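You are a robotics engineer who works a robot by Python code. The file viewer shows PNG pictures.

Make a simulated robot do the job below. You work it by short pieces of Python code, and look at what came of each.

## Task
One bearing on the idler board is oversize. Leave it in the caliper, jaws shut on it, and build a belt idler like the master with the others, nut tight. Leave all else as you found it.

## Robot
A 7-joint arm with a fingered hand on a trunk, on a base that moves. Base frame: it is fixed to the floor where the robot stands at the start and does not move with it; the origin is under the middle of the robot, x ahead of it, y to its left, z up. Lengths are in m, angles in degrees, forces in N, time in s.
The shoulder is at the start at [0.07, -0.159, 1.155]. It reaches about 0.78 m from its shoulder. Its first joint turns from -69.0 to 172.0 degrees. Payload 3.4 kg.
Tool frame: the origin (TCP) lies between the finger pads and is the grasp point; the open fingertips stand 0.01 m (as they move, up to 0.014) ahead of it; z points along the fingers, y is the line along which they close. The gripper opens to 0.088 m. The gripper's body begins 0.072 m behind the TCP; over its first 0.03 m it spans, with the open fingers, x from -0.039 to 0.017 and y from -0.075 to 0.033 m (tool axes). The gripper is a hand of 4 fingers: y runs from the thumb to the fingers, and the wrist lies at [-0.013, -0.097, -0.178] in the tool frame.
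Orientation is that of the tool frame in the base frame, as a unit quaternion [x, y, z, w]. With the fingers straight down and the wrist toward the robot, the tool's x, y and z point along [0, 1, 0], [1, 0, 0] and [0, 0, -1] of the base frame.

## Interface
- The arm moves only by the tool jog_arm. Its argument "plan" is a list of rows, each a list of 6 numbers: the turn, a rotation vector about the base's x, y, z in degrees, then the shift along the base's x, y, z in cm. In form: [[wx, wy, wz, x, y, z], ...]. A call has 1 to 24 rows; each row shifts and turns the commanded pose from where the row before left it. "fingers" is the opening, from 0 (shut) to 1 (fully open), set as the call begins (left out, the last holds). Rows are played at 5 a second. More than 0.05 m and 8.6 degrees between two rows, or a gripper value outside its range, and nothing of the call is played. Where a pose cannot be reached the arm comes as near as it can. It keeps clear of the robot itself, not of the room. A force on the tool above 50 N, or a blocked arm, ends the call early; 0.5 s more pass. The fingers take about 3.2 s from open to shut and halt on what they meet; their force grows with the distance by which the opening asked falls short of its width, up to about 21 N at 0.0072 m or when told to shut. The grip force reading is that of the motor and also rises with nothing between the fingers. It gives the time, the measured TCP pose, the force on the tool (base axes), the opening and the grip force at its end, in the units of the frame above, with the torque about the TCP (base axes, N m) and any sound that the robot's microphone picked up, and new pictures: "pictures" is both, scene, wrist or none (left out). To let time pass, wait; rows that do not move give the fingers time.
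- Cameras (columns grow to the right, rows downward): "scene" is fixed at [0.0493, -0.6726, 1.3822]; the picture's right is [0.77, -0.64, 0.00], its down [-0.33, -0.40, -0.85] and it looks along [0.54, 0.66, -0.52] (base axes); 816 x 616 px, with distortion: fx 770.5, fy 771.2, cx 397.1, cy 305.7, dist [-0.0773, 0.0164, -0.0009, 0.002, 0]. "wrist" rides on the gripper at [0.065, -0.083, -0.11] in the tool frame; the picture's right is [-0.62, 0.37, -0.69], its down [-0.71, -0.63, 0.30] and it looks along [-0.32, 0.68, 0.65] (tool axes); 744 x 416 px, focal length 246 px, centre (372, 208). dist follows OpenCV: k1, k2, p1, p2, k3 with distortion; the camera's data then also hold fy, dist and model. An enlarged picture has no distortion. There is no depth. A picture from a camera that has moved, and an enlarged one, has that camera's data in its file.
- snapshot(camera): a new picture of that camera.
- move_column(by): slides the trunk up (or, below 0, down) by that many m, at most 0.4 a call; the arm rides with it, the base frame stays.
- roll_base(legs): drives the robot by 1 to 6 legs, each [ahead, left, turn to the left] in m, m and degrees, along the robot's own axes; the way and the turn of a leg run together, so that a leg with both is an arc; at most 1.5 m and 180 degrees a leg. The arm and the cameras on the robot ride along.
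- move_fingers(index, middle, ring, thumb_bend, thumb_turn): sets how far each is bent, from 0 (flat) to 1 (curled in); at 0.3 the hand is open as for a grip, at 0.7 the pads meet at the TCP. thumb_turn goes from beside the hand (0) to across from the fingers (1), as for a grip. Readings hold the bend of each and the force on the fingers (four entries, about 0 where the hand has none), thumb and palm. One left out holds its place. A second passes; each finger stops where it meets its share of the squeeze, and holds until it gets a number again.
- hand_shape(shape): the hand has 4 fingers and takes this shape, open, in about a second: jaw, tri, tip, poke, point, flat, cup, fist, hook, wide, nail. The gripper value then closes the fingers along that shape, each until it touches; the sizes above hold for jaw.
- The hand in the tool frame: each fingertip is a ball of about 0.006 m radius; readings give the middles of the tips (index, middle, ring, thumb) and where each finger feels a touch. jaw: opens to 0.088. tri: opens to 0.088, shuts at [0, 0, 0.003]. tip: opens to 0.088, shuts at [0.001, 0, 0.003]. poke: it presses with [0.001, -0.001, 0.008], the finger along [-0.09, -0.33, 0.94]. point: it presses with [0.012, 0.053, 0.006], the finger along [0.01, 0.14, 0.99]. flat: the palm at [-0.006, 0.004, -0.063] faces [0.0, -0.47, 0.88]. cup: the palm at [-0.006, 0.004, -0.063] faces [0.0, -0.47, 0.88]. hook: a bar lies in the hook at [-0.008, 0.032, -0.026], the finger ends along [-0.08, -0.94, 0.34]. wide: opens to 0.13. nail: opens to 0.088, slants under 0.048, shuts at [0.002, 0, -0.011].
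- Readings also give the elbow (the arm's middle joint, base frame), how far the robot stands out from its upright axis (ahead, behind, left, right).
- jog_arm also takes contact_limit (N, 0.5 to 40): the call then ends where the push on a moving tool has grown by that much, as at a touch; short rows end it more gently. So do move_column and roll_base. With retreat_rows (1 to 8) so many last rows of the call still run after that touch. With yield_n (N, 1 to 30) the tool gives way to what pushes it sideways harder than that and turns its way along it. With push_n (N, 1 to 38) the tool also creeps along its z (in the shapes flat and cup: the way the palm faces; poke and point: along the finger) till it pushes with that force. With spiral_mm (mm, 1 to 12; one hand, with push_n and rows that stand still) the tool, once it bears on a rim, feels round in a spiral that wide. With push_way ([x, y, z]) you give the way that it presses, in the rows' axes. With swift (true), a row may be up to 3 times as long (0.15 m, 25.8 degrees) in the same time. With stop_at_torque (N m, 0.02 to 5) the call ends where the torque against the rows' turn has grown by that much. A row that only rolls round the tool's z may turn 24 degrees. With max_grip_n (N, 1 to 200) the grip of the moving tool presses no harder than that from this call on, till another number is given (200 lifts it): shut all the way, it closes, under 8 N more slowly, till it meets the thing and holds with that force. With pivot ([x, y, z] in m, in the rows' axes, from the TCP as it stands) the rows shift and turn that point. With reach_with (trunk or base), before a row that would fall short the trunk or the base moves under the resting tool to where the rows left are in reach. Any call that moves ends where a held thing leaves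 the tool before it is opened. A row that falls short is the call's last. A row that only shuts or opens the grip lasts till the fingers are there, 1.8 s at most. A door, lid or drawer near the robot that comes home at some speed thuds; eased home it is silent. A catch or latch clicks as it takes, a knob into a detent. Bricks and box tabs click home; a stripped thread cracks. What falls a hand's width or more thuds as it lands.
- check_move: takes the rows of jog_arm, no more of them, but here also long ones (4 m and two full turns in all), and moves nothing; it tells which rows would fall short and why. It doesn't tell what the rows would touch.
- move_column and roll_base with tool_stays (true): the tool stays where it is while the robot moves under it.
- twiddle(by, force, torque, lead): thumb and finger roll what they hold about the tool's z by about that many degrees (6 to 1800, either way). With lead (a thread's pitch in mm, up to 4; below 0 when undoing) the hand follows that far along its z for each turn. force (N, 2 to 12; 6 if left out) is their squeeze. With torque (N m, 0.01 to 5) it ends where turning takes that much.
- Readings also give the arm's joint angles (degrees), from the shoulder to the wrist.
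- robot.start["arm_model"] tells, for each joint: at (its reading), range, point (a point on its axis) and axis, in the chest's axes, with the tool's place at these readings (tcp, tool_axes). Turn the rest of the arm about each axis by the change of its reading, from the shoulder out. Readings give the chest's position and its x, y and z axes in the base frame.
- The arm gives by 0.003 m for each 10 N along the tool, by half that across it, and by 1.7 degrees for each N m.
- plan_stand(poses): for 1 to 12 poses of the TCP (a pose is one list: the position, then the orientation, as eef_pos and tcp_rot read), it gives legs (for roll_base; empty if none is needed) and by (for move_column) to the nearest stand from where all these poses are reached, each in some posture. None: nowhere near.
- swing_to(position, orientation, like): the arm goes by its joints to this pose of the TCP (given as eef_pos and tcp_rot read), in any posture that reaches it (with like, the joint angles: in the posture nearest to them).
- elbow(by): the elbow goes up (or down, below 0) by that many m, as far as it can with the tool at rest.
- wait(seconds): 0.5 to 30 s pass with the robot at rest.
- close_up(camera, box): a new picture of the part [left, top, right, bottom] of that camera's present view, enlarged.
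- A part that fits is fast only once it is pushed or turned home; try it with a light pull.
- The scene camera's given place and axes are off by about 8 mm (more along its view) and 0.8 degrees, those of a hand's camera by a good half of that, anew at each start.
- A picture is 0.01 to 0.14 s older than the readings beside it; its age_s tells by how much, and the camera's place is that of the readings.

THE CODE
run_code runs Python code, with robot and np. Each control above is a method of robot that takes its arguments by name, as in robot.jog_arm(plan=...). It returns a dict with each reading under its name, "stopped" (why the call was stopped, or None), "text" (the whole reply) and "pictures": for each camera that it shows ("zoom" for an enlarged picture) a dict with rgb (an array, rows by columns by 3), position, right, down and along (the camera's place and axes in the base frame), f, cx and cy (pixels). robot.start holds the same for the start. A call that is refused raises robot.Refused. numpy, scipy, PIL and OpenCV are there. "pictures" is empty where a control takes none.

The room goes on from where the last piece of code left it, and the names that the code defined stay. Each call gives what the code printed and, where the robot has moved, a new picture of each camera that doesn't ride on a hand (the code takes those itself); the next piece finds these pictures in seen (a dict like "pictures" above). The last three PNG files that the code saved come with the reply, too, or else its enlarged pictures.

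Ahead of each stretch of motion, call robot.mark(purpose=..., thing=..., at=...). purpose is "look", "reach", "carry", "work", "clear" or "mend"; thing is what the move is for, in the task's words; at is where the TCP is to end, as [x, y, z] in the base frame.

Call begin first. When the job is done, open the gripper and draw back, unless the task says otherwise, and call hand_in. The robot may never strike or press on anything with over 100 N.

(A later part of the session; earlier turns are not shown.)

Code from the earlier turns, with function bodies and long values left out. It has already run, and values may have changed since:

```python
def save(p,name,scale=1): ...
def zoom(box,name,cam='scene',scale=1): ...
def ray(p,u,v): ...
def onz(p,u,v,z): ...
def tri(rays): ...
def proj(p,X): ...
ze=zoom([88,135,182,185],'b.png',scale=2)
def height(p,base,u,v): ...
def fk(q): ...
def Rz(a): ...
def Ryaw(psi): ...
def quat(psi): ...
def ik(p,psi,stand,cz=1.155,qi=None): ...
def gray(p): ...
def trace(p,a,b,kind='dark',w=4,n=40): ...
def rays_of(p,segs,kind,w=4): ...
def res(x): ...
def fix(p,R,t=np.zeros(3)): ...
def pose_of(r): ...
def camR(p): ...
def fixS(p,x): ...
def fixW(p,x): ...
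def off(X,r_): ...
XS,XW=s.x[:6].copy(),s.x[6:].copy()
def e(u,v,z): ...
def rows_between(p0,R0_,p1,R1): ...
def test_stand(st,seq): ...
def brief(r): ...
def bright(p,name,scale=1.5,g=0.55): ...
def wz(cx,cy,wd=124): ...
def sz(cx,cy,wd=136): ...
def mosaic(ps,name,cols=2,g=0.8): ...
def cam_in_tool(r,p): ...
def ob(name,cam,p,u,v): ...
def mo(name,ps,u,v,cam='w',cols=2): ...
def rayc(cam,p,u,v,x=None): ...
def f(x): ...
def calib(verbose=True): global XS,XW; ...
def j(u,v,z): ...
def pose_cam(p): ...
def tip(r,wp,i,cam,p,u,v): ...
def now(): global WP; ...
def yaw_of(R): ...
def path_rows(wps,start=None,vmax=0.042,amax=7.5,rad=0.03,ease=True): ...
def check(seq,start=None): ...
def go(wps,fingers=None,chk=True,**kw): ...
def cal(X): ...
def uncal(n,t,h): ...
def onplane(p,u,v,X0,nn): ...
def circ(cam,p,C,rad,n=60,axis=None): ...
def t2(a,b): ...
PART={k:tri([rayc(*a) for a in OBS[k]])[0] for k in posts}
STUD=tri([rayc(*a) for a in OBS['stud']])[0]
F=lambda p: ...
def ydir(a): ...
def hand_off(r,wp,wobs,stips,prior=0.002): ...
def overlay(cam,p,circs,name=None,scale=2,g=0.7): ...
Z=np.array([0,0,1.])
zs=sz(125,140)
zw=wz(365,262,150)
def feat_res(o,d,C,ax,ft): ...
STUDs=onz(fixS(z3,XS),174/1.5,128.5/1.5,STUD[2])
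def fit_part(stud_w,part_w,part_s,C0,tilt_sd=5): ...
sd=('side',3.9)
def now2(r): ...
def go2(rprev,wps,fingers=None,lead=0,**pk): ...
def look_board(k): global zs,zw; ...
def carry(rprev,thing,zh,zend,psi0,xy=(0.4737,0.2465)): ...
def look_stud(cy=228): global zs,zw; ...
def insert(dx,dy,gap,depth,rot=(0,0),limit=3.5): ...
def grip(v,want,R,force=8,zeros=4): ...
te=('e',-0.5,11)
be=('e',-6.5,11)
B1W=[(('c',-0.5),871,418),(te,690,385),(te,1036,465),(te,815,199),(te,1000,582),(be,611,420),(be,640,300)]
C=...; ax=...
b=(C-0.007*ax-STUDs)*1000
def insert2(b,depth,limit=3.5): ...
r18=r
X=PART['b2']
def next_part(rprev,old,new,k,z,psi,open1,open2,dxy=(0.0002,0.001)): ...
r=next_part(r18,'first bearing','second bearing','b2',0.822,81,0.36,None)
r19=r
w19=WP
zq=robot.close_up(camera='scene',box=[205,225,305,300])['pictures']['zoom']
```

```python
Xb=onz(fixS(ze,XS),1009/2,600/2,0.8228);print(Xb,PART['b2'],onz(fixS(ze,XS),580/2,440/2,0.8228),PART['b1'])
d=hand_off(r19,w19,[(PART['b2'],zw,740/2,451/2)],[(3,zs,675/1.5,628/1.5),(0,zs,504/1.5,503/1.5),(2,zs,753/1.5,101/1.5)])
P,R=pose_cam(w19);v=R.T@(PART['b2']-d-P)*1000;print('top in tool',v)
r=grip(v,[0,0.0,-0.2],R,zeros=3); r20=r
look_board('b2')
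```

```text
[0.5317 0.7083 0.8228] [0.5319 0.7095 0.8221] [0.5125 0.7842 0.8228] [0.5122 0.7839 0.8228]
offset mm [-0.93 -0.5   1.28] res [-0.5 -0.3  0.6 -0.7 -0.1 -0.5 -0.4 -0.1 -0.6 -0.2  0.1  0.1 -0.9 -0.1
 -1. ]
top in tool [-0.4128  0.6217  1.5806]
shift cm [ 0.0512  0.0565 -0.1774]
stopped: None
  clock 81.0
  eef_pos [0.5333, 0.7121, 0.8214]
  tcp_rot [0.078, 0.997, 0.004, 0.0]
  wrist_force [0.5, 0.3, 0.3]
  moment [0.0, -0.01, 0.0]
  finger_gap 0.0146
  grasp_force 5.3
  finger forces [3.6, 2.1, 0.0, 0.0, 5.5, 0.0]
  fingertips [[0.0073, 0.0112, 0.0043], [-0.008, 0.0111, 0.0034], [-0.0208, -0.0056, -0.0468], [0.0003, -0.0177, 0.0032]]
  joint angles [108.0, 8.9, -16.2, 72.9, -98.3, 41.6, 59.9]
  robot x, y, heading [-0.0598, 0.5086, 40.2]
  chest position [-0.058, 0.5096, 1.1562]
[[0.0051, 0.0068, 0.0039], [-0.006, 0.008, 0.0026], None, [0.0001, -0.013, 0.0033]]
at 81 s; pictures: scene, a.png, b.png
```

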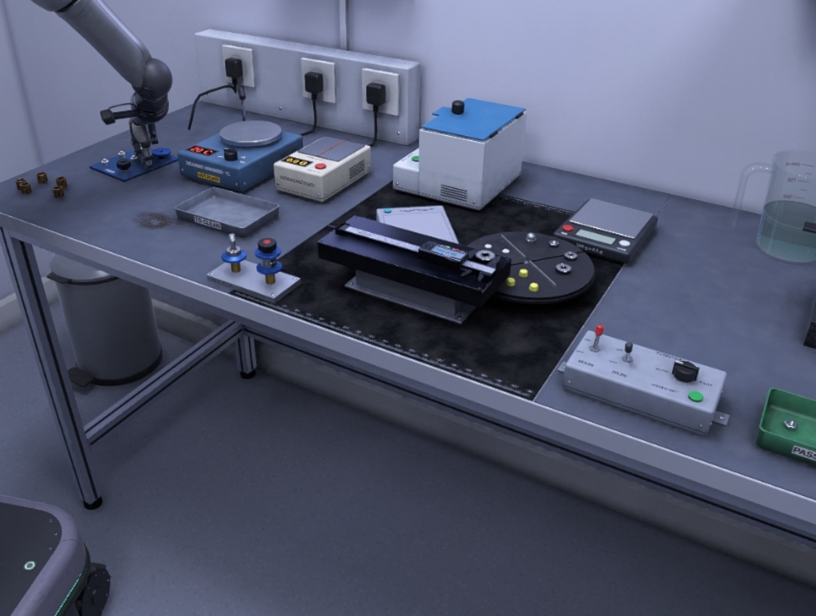

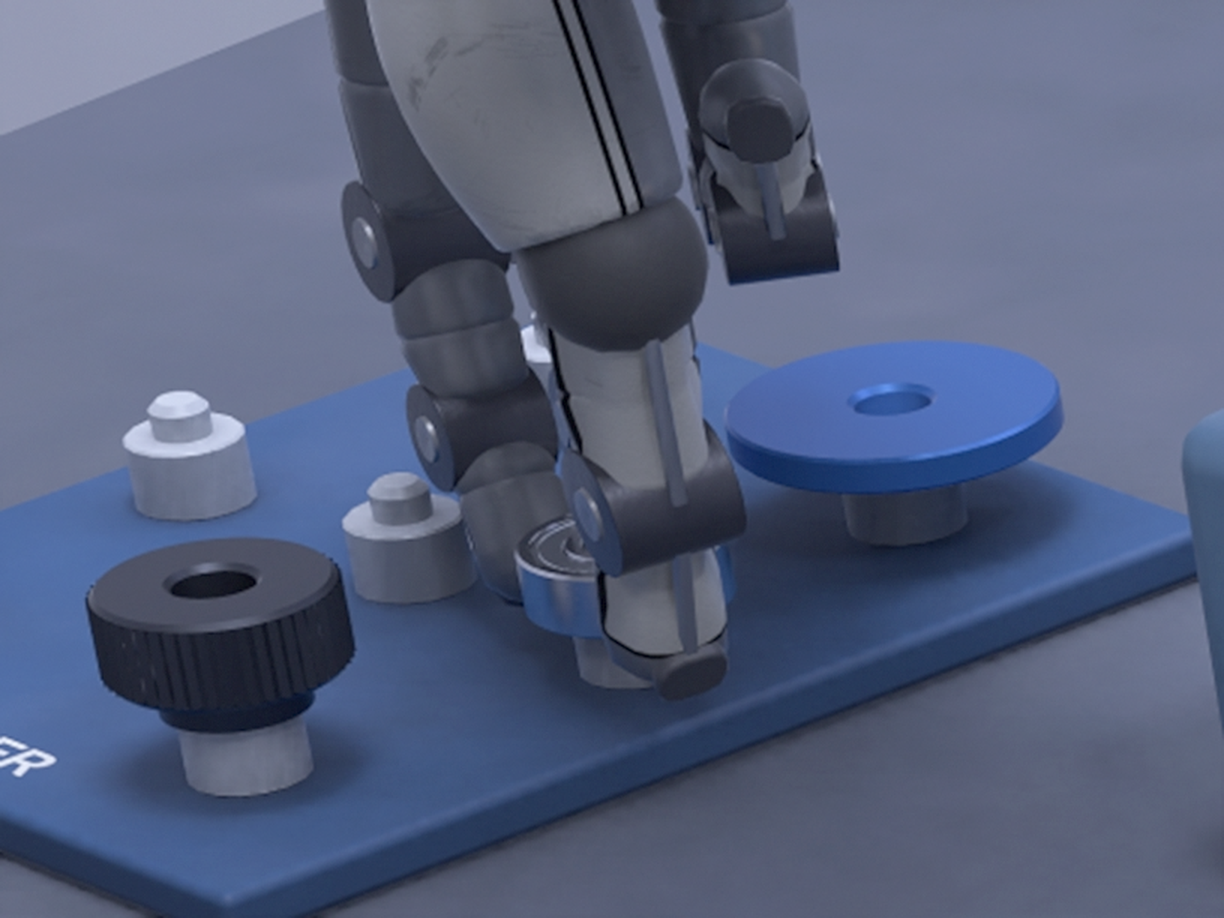

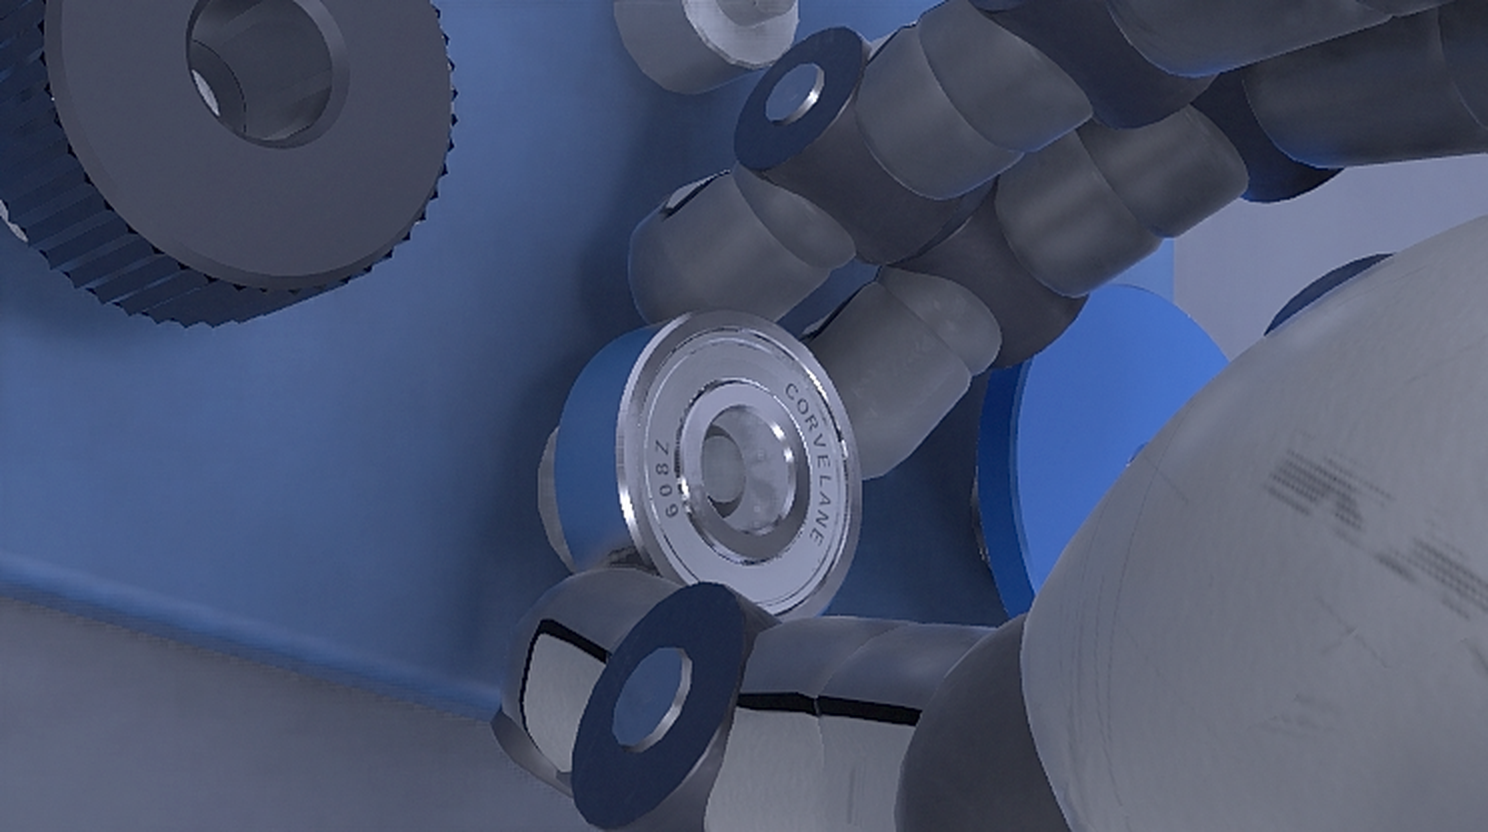

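```python
def carry(rprev,thing,zh,zend,psi0,xy=(0.4737,0.2465)):
    robot.mark(purpose='carry',thing=thing,at=[xy[0],xy[1],zend])
    p,R=now2(rprev)
    return go2(rprev,[([p[0],p[1],0.88],psi0),([0.50,0.50,0.912],(psi0+8)/2),([xy[0],xy[1],zh+0.03],8),([xy[0],xy[1],zh],8)],vmax=0.043,rad=[0.025,0.08,0.02])
r=carry(r20,'second bearing',0.883,0.855,81,xy=(0.4745,0.2475)); r21=r
look_stud()
```

```text
stopped: None
  clock 86.0
  eef_pos [0.4744, 0.2452, 0.8818]
  tcp_rot [0.654, 0.757, -0.001, -0.001]
  wrist_force [-0.5, -0.6, 0.6]
  moment [-0.01, -0.02, -0.04]
  finger_gap 0.0152
  grasp_force 5.2
  finger forces [3.5, 2.2, 0.1, 0.1, 5.5, 0.0]
  fingertips [[0.0073, 0.0106, 0.003], [-0.0069, 0.0118, 0.0029], [-0.0208, -0.0032, -0.0549], [0.0003, -0.0177, 0.0016]]
  joint angles [147.2, 40.3, -67.7, 112.1, -71.2, 39.9, 42.1]
  robot x, y, heading [-0.0598, 0.5086, 40.2]
  chest position [-0.0601, 0.5088, 1.1547]
19 rows; [0.4741 0.246  0.8822] yaw 8.32 z axis [-0.0017 -0.0014 -1.    ] err mm [-0.4 -1.5 -0.8]
at 86 s; pictures: scene, a.png, b.png
```

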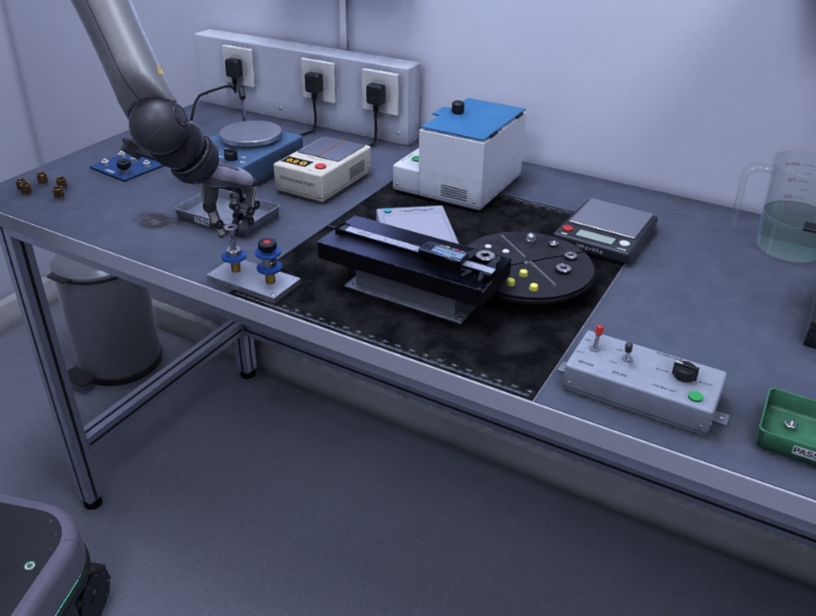

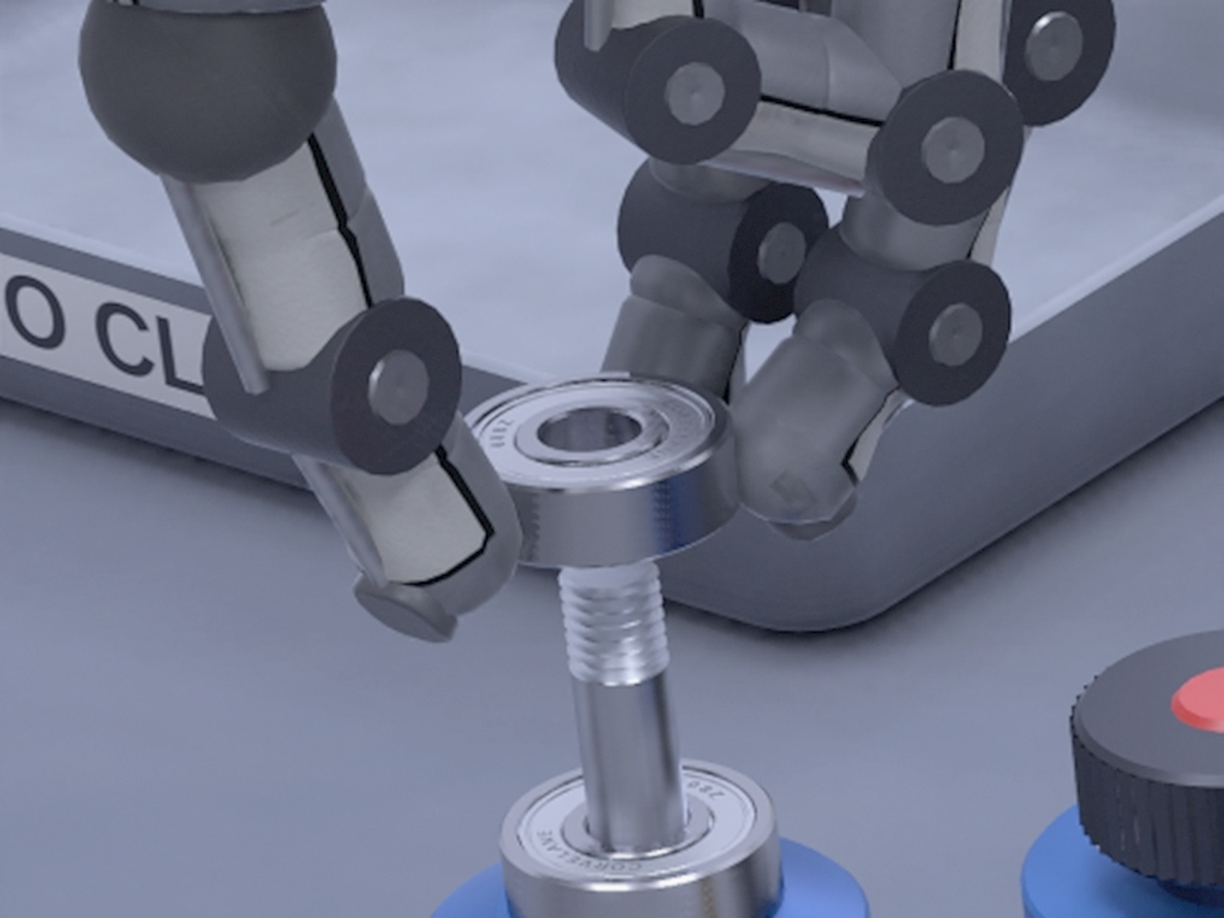

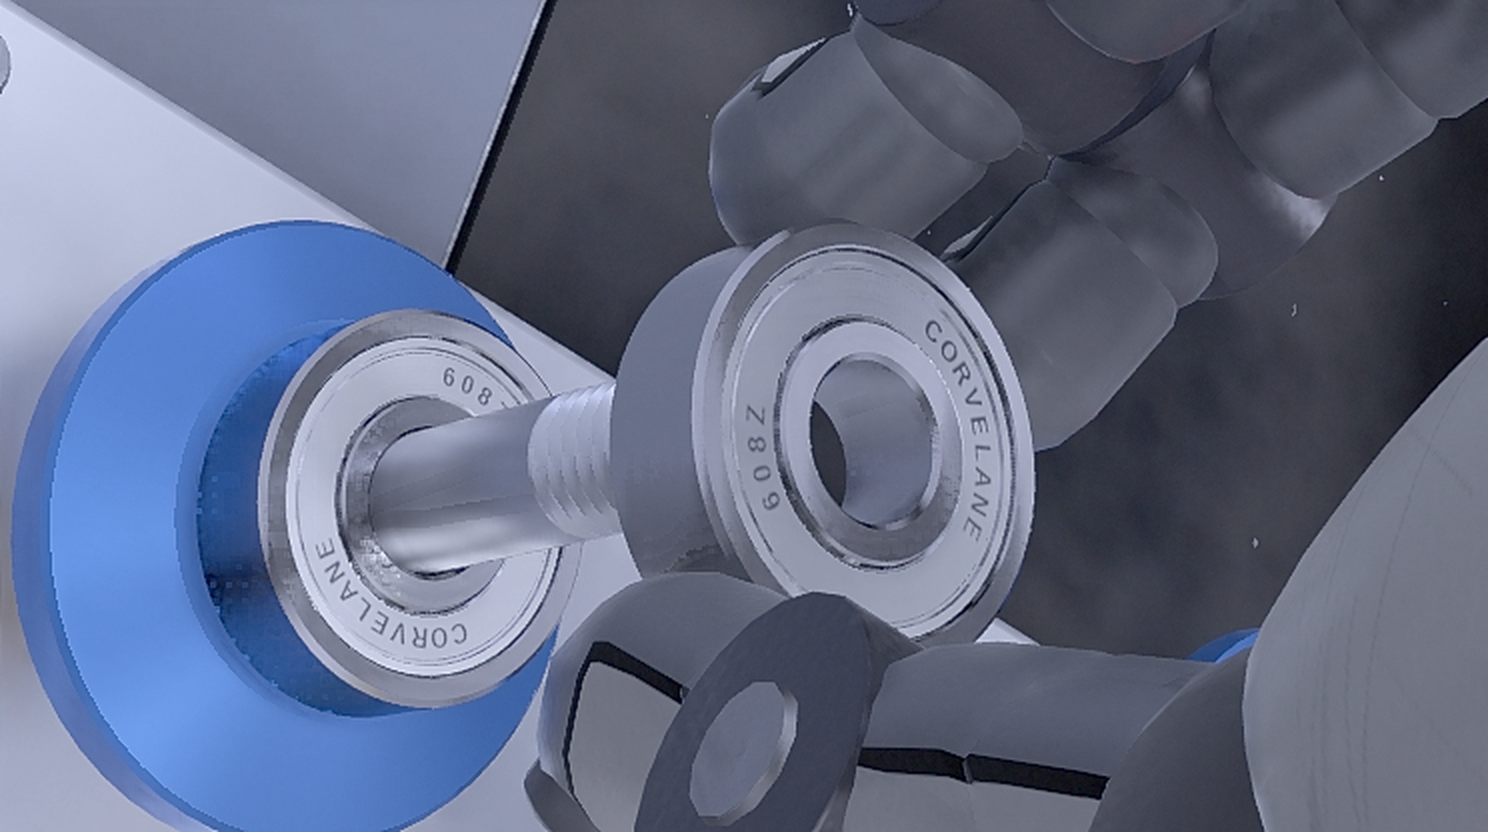

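```python
B2W=[(('c',-0.5),872,443),(te,691,410),(te,1036,490),(te,830,218),(te,1000,608),(be,609,440),(be,640,321)]
C,ax=fit_part([(sd,440,426),(sd,545,399),(sd,465,568),(sd,565,544),(('e',-8.2,3.9),527,455),(('e',-22.5,11),257,500)],B2W,
 [(('c',0),590,428),(te,580,491),(('e',0,10.5),610,372),(be,580,568),(be,690,545),(('side',11),740,495)],STUDs+0.012*Z,tilt_sd=10)
b=(C-0.007*ax-STUDs)*1000;print('bottom rel stud',b)
```

```text
res [-0.2 -0.5  0.4 -1.  -0.3  0.8 -0.4  0.3 -0.4  0.   1.2 -0.3 -1.2  0.5
 -0.2  0.1 -0.3 -0.5 -2.4  0.1  2.4  1.1 -0.4  0.2 -1.4 -0.5 -0.3 -0.3
 -0.3  0.1  0.1]
cam off [ 0.3 -2.1 -0.7] [-0.06 -0.06 -0.07]
top rel stud mm [-1.   -1.82 13.75] tilt deg (top toward x,y) [1.17 1.32]
bottom rel stud [-1.1431 -1.9859  6.7527]
at 86 s; pictures: none, as the robot has not moved
```

```python
r=robot.jog_arm(plan=[[0.6,-0.55,0,0.057,0.10,-0.2]]*2,pivot=[0,0,-0.006]); brief(r); print(now2(r)[0])
look_stud()
```

```text
stopped: None
  clock 86.8
  eef_pos [0.4739, 0.2486, 0.8778]
  tcp_rot [0.653, 0.757, 0.013, -0.003]
  wrist_force [-1.0, -0.1, 0.5]
  moment [-0.02, -0.01, 0.02]
  finger_gap 0.0152
  grasp_force 5.6
  finger forces [3.6, 2.2, 0.0, 0.0, 5.4, 0.0]
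  fingertips [[0.0073, 0.0106, 0.003], [-0.0069, 0.0118, 0.0029], [-0.0208, -0.0032, -0.0549], [0.0003, -0.0177, 0.0016]]
  joint angles [147.5, 41.6, -67.6, 111.9, -70.4, 41.1, 41.2]
  robot x, y, heading [-0.0598, 0.5086, 40.2]
  chest position [-0.0601, 0.5086, 1.1547]
[0.4746 0.2482 0.8787]
at 87 s; pictures: scene, a.png, b.png
```

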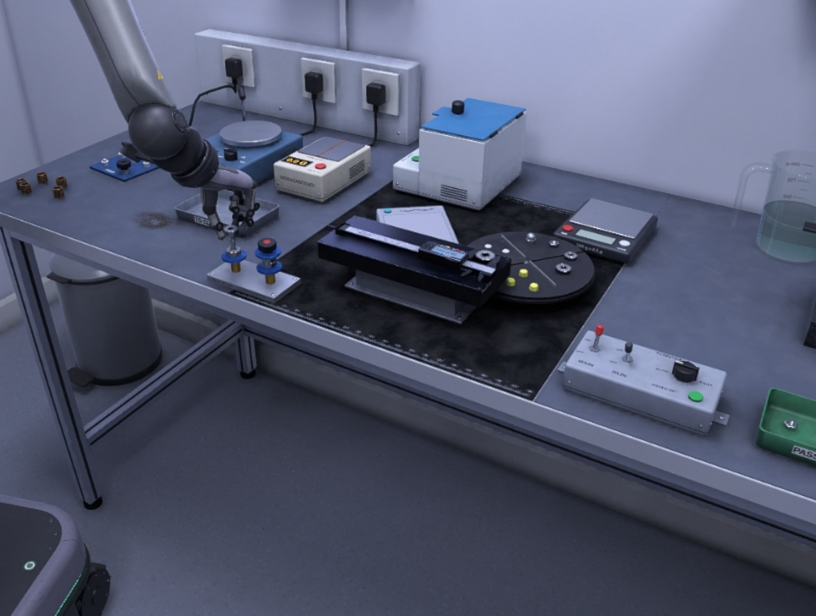

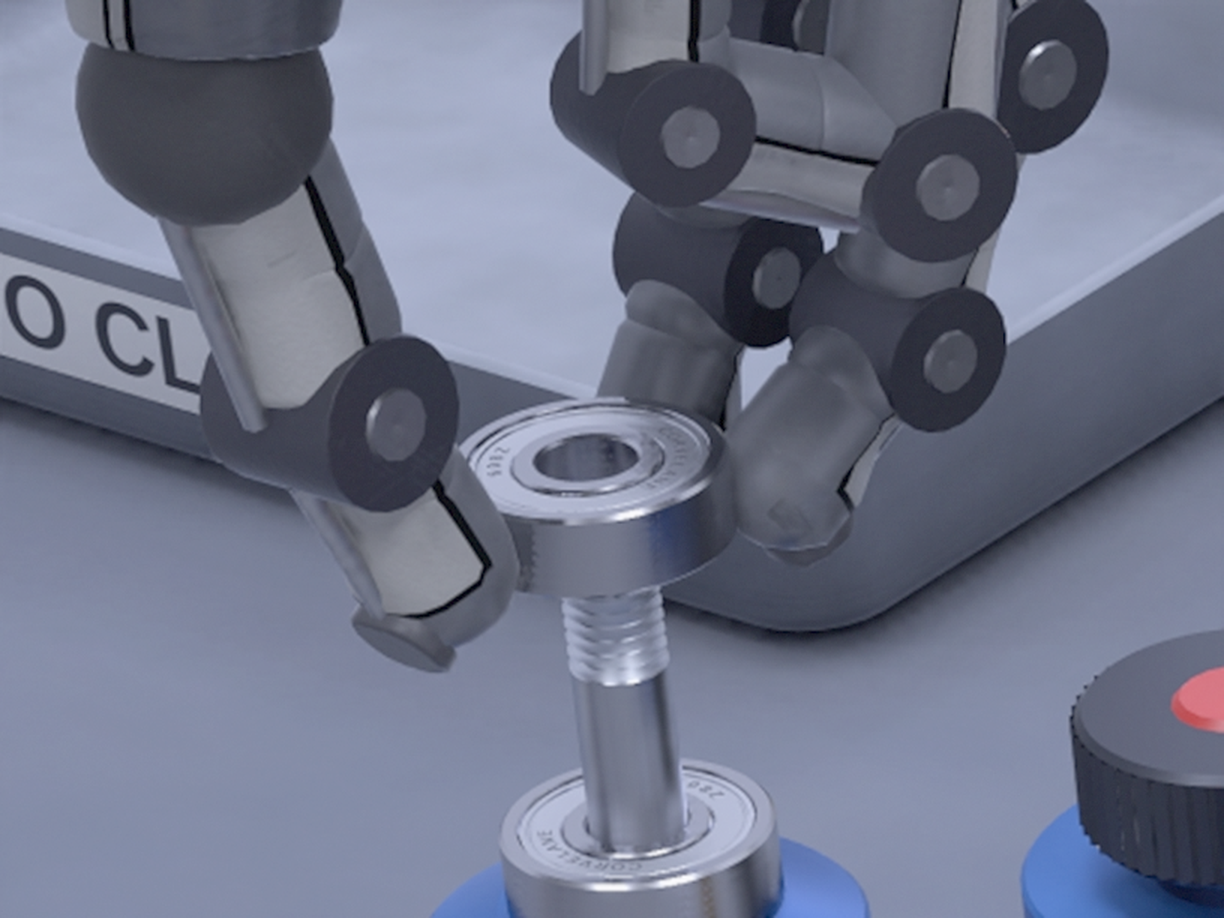

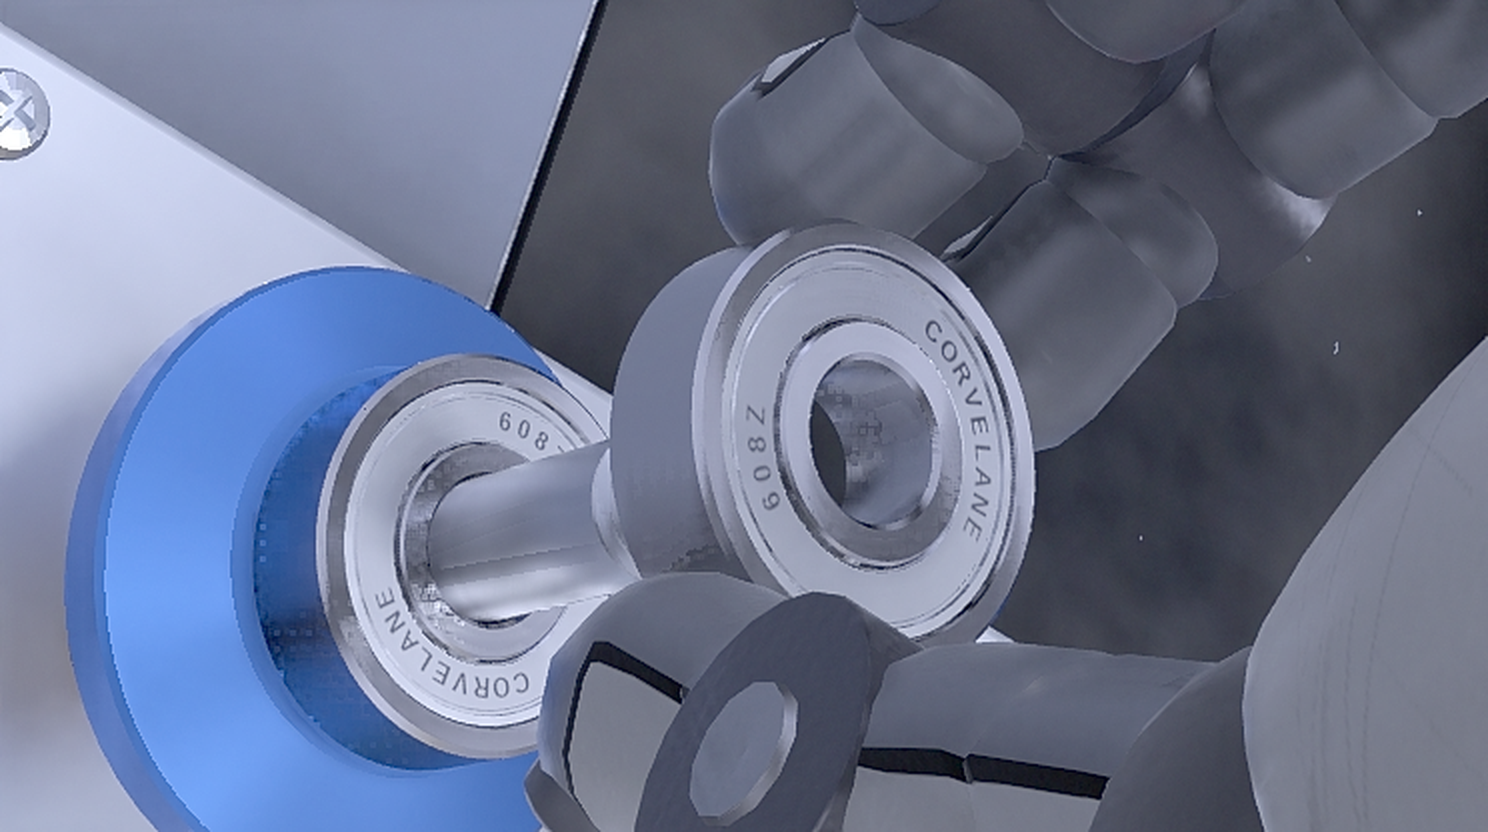

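```python
C,ax=fit_part([(sd,495,472),(sd,605,441),(sd,520,617),(sd,605,595),(('e',-8.2,3.9),591,497),(('e',-22.5,11),315,545)],B2W,
 [(('c',0),586,457),(te,578,524),(('e',0,10.5),605,397),(be,580,598),(be,690,573),(('side',11),736,525)],STUDs+0.010*Z,tilt_sd=10)
b=(C-0.007*ax-STUDs)*1000;print('bottom rel stud',b)
r=insert2(b,21.8); r22=r
look_stud(cy=243)
```

```text
res [-0.1 -0.6  0.3 -0.5 -0.1  1.  -0.6  0.  -0.5  0.1  1.2 -0.4 -1.5  0.2
 -0.5  0.5 -0.3 -0.2 -1.9 -0.   1.9  0.8 -0.4 -0.2 -0.6 -1.1 -0.1 -0.2
 -0.1  0.  -0. ]
cam off [-0.3 -0.9 -1.7] [-0.02 -0.05 -0.03]
top rel stud mm [-0.49  0.53 10.13] tilt deg (top toward x,y) [ 0.46 -0.3 ]
bottom rel stud [-0.5454  0.5637  3.1312]
stopped: None
  clock 89.0
  eef_pos [0.4747, 0.248, 0.8519]
  tcp_rot [0.653, 0.757, 0.013, -0.002]
  wrist_force [-0.3, -0.4, 1.6]
  moment [-0.03, 0.03, 0.05]
  finger_gap 0.0122
  grasp_force 5.9
  finger forces [3.6, 1.7, 0.1, 0.1, 5.8, 0.0]
  fingertips [[0.0066, 0.01, 0.0029], [-0.0071, 0.012, 0.0039], [-0.0208, -0.0032, -0.0549], [0.0, -0.0177, 0.0028]]
  joint angles [145.1, 45.9, -64.5, 109.8, -66.8, 40.9, 36.9]
  robot x, y, heading [-0.0598, 0.5086, 40.2]
  chest position [-0.0602, 0.5087, 1.1547]
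[0.4754 0.2484 0.8536]
at 89 s; pictures: scene, a.png, b.png
```

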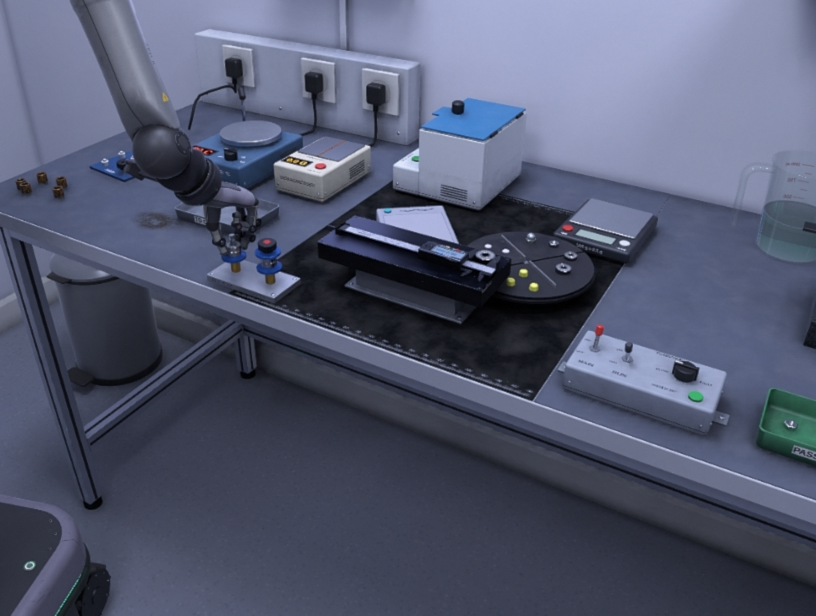

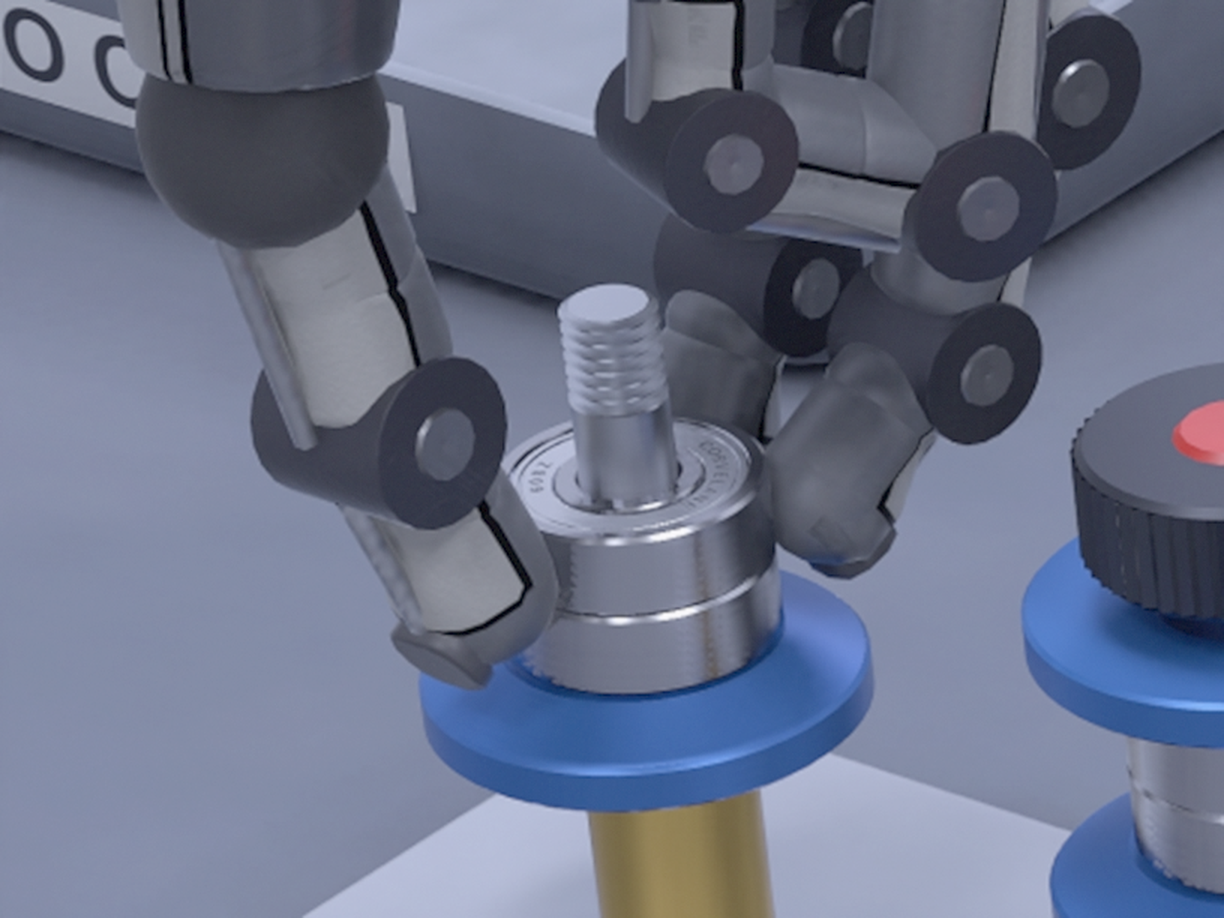

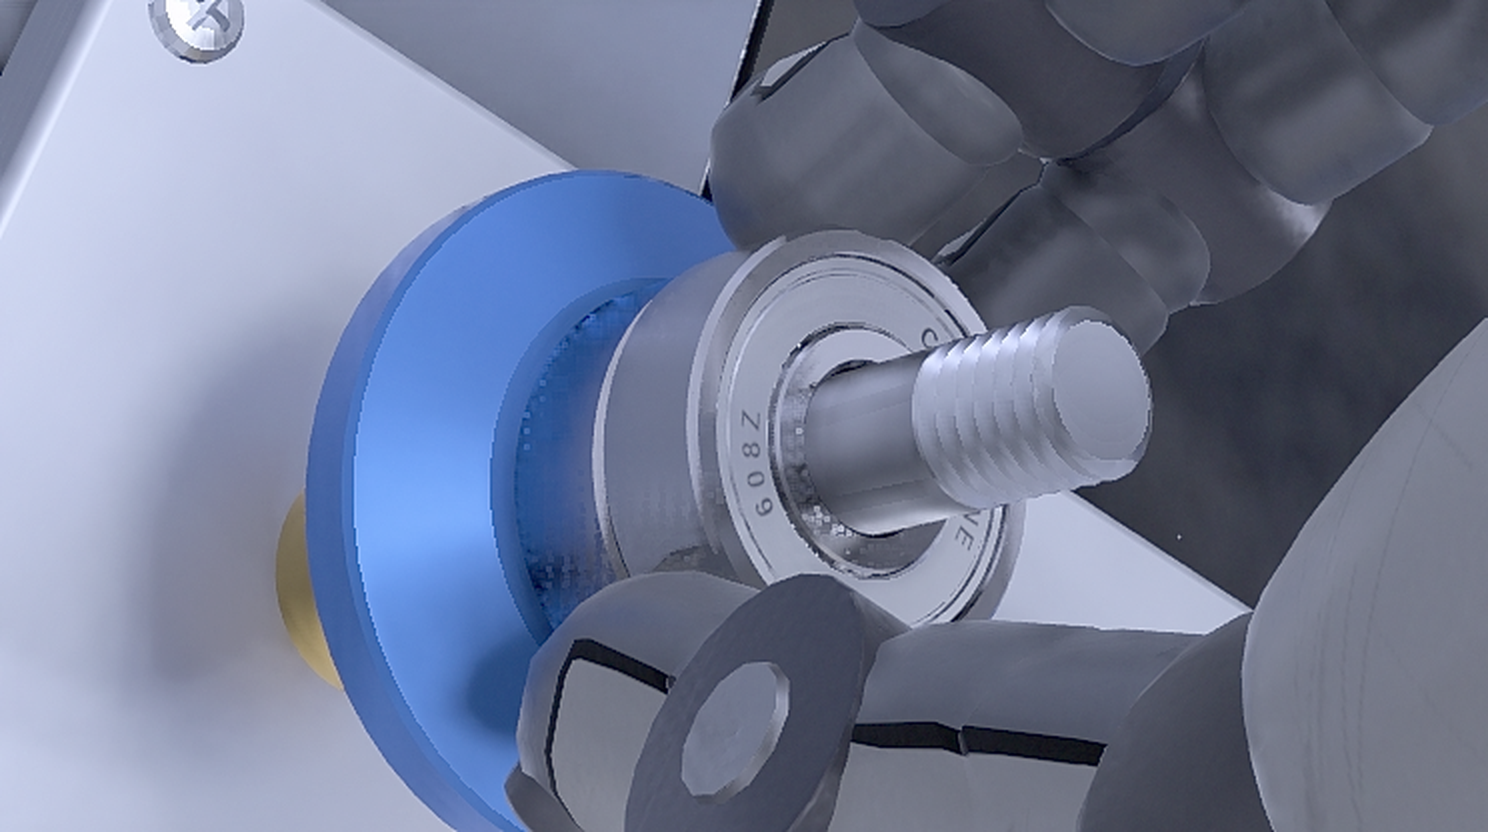

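```python
r=next_part(r22,'second bearing','upper flange','f2',0.823,48,0.36,0.55); r23=r; w23=WP
zq=robot.close_up(camera='scene',box=[205,225,305,300])['pictures']['zoom'];bright(zq,'c.png',1,0.7)
```

```text
0.0288 [0.1, 0.0, 0.0, 0.1, 0.0, 0.1]
stopped: None
  clock 95.1
  eef_pos [0.5729, 0.7294, 0.8217]
  tcp_rot [0.362, 0.932, 0.0, -0.001]
  wrist_force [0.6, 0.0, -0.9]
  moment [-0.01, 0.0, -0.02]
  finger_gap 0.0469
  grasp_force 0.1
  finger forces [0.1, 0.0, 0.1, 0.0, 0.0, 0.1]
  fingertips [[0.0074, 0.0301, 0.0035], [-0.0073, 0.0308, 0.0042], [-0.0213, -0.0062, -0.0458], [-0.0004, -0.0315, 0.0023]]
  joint angles [105.7, 31.5, 23.5, 72.1, -74.1, -8.2, 31.3]
  robot x, y, heading [-0.0598, 0.5086, 40.2]
  chest position [-0.0579, 0.5106, 1.1545]
17 rows; [0.5729 0.7293 0.8228] yaw 47.54 z axis [-0.0001  0.0012 -1.    ] err mm [ 1.  -0.1 -0.2]
[731.3509 462.2559]
at 95 s; pictures: scene, a.png, b.png, c.png
```

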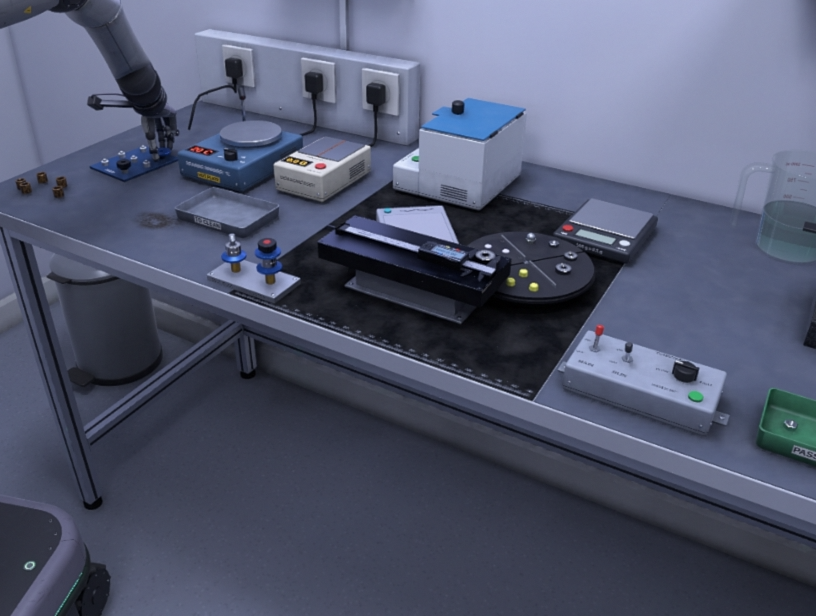

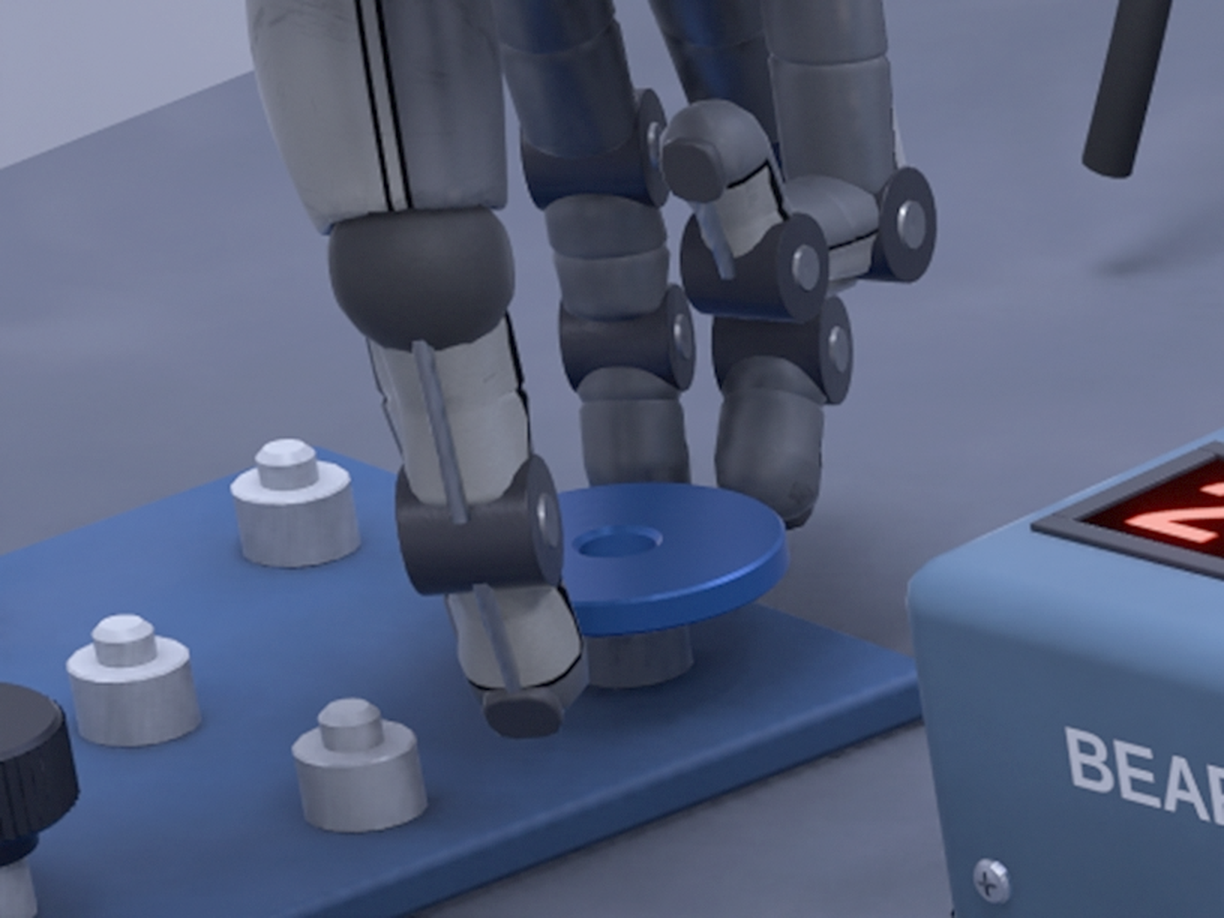

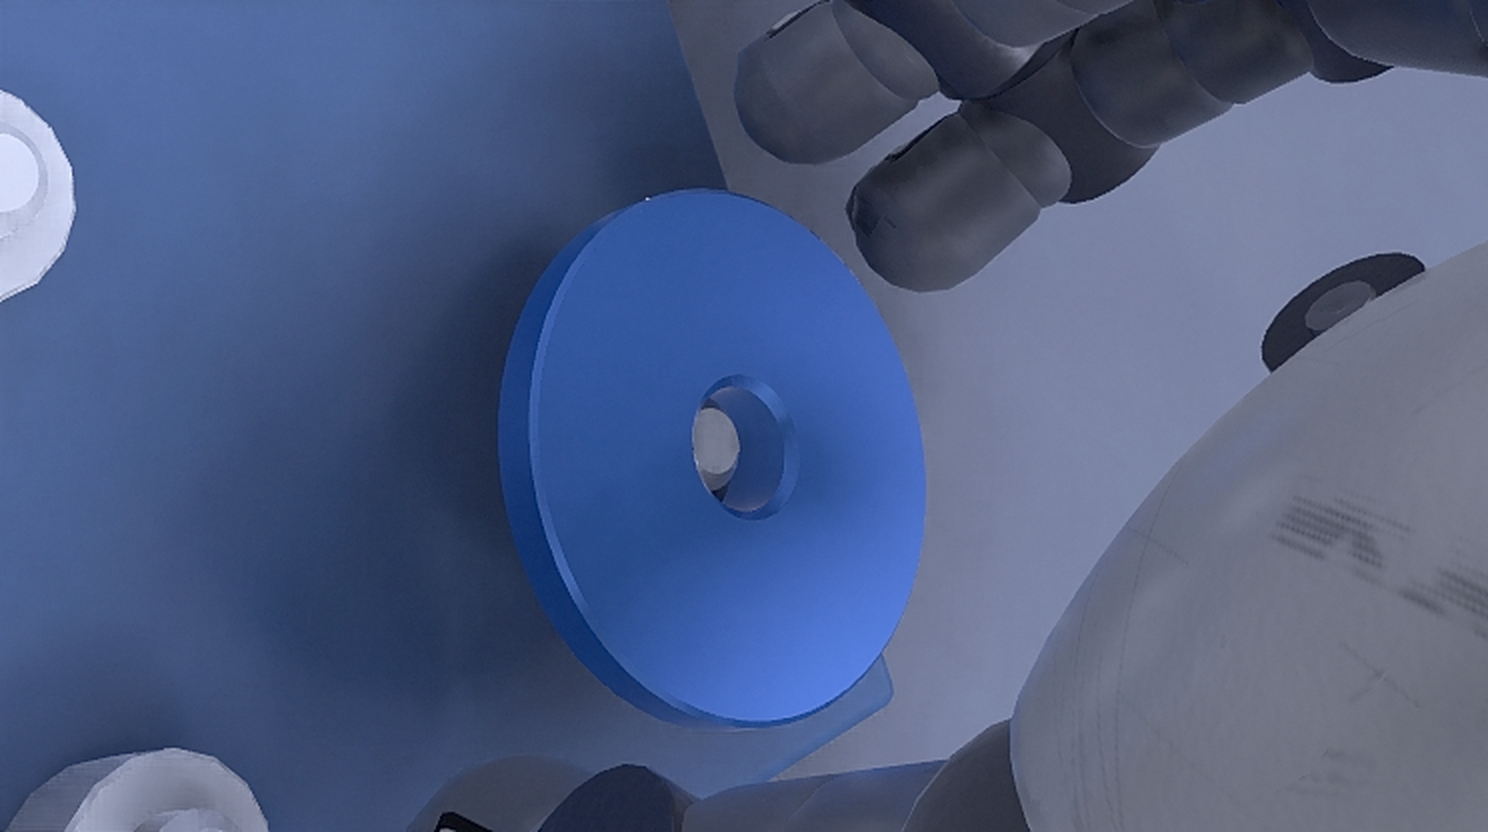

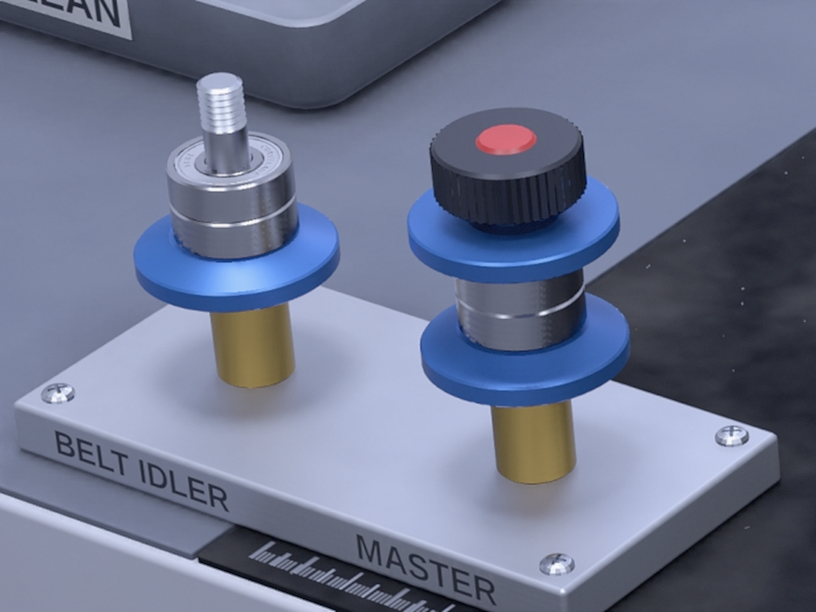

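```python
d=hand_off(r23,w23,[(PART['f2'],zw,747/2,447/2)],[(3,zs,527/1.5,666/1.5),(1,zs,768/1.5,470/1.5),(2,zs,714/1.5,153/1.5)])
P,R=pose_cam(w23);v=R.T@(PART['f2']-d-P)*1000;print('top in tool',v)
r=grip(v,[0,0.0,1.3],R,zeros=3); r24=r
look_board('f2')
```

```text
offset mm [-2.   -0.95  0.74] res [-1.  -0.5  0.4 -0.5 -0.1 -0.5 -0.7  0.3  0.2 -0.1 -0.1 -0.3 -0.2 -0.4
 -1.3]
top in tool [-0.4626  0.683   0.8938]
shift cm [0.0802 0.0191 0.0408]
stopped: None
  clock 97.0
  eef_pos [0.5733, 0.7291, 0.8228]
  tcp_rot [0.362, 0.932, 0.0, -0.001]
  wrist_force [-0.3, 0.6, 0.4]
  moment [0.04, 0.03, 0.02]
  finger_gap 0.0288
  grasp_force 7.9
  finger forces [4.2, 3.9, 0.1, 0.0, 7.7, 0.0]
  fingertips [[0.0079, 0.0201, 0.0031], [-0.0071, 0.0201, 0.0032], [-0.0214, -0.0065, -0.0531], [-0.0003, -0.0222, 0.003]]
  joint angles [105.6, 31.9, 24.1, 72.1, -73.9, -8.6, 30.7]
  robot x, y, heading [-0.0598, 0.5086, 40.2]
  chest position [-0.0579, 0.5107, 1.1545]
[[0.0079, 0.016, 0.0035], [-0.0064, 0.0165, 0.0036], None, [-0.0006, -0.0183, 0.0028]]
at 97 s; pictures: scene, a.png, b.png
```

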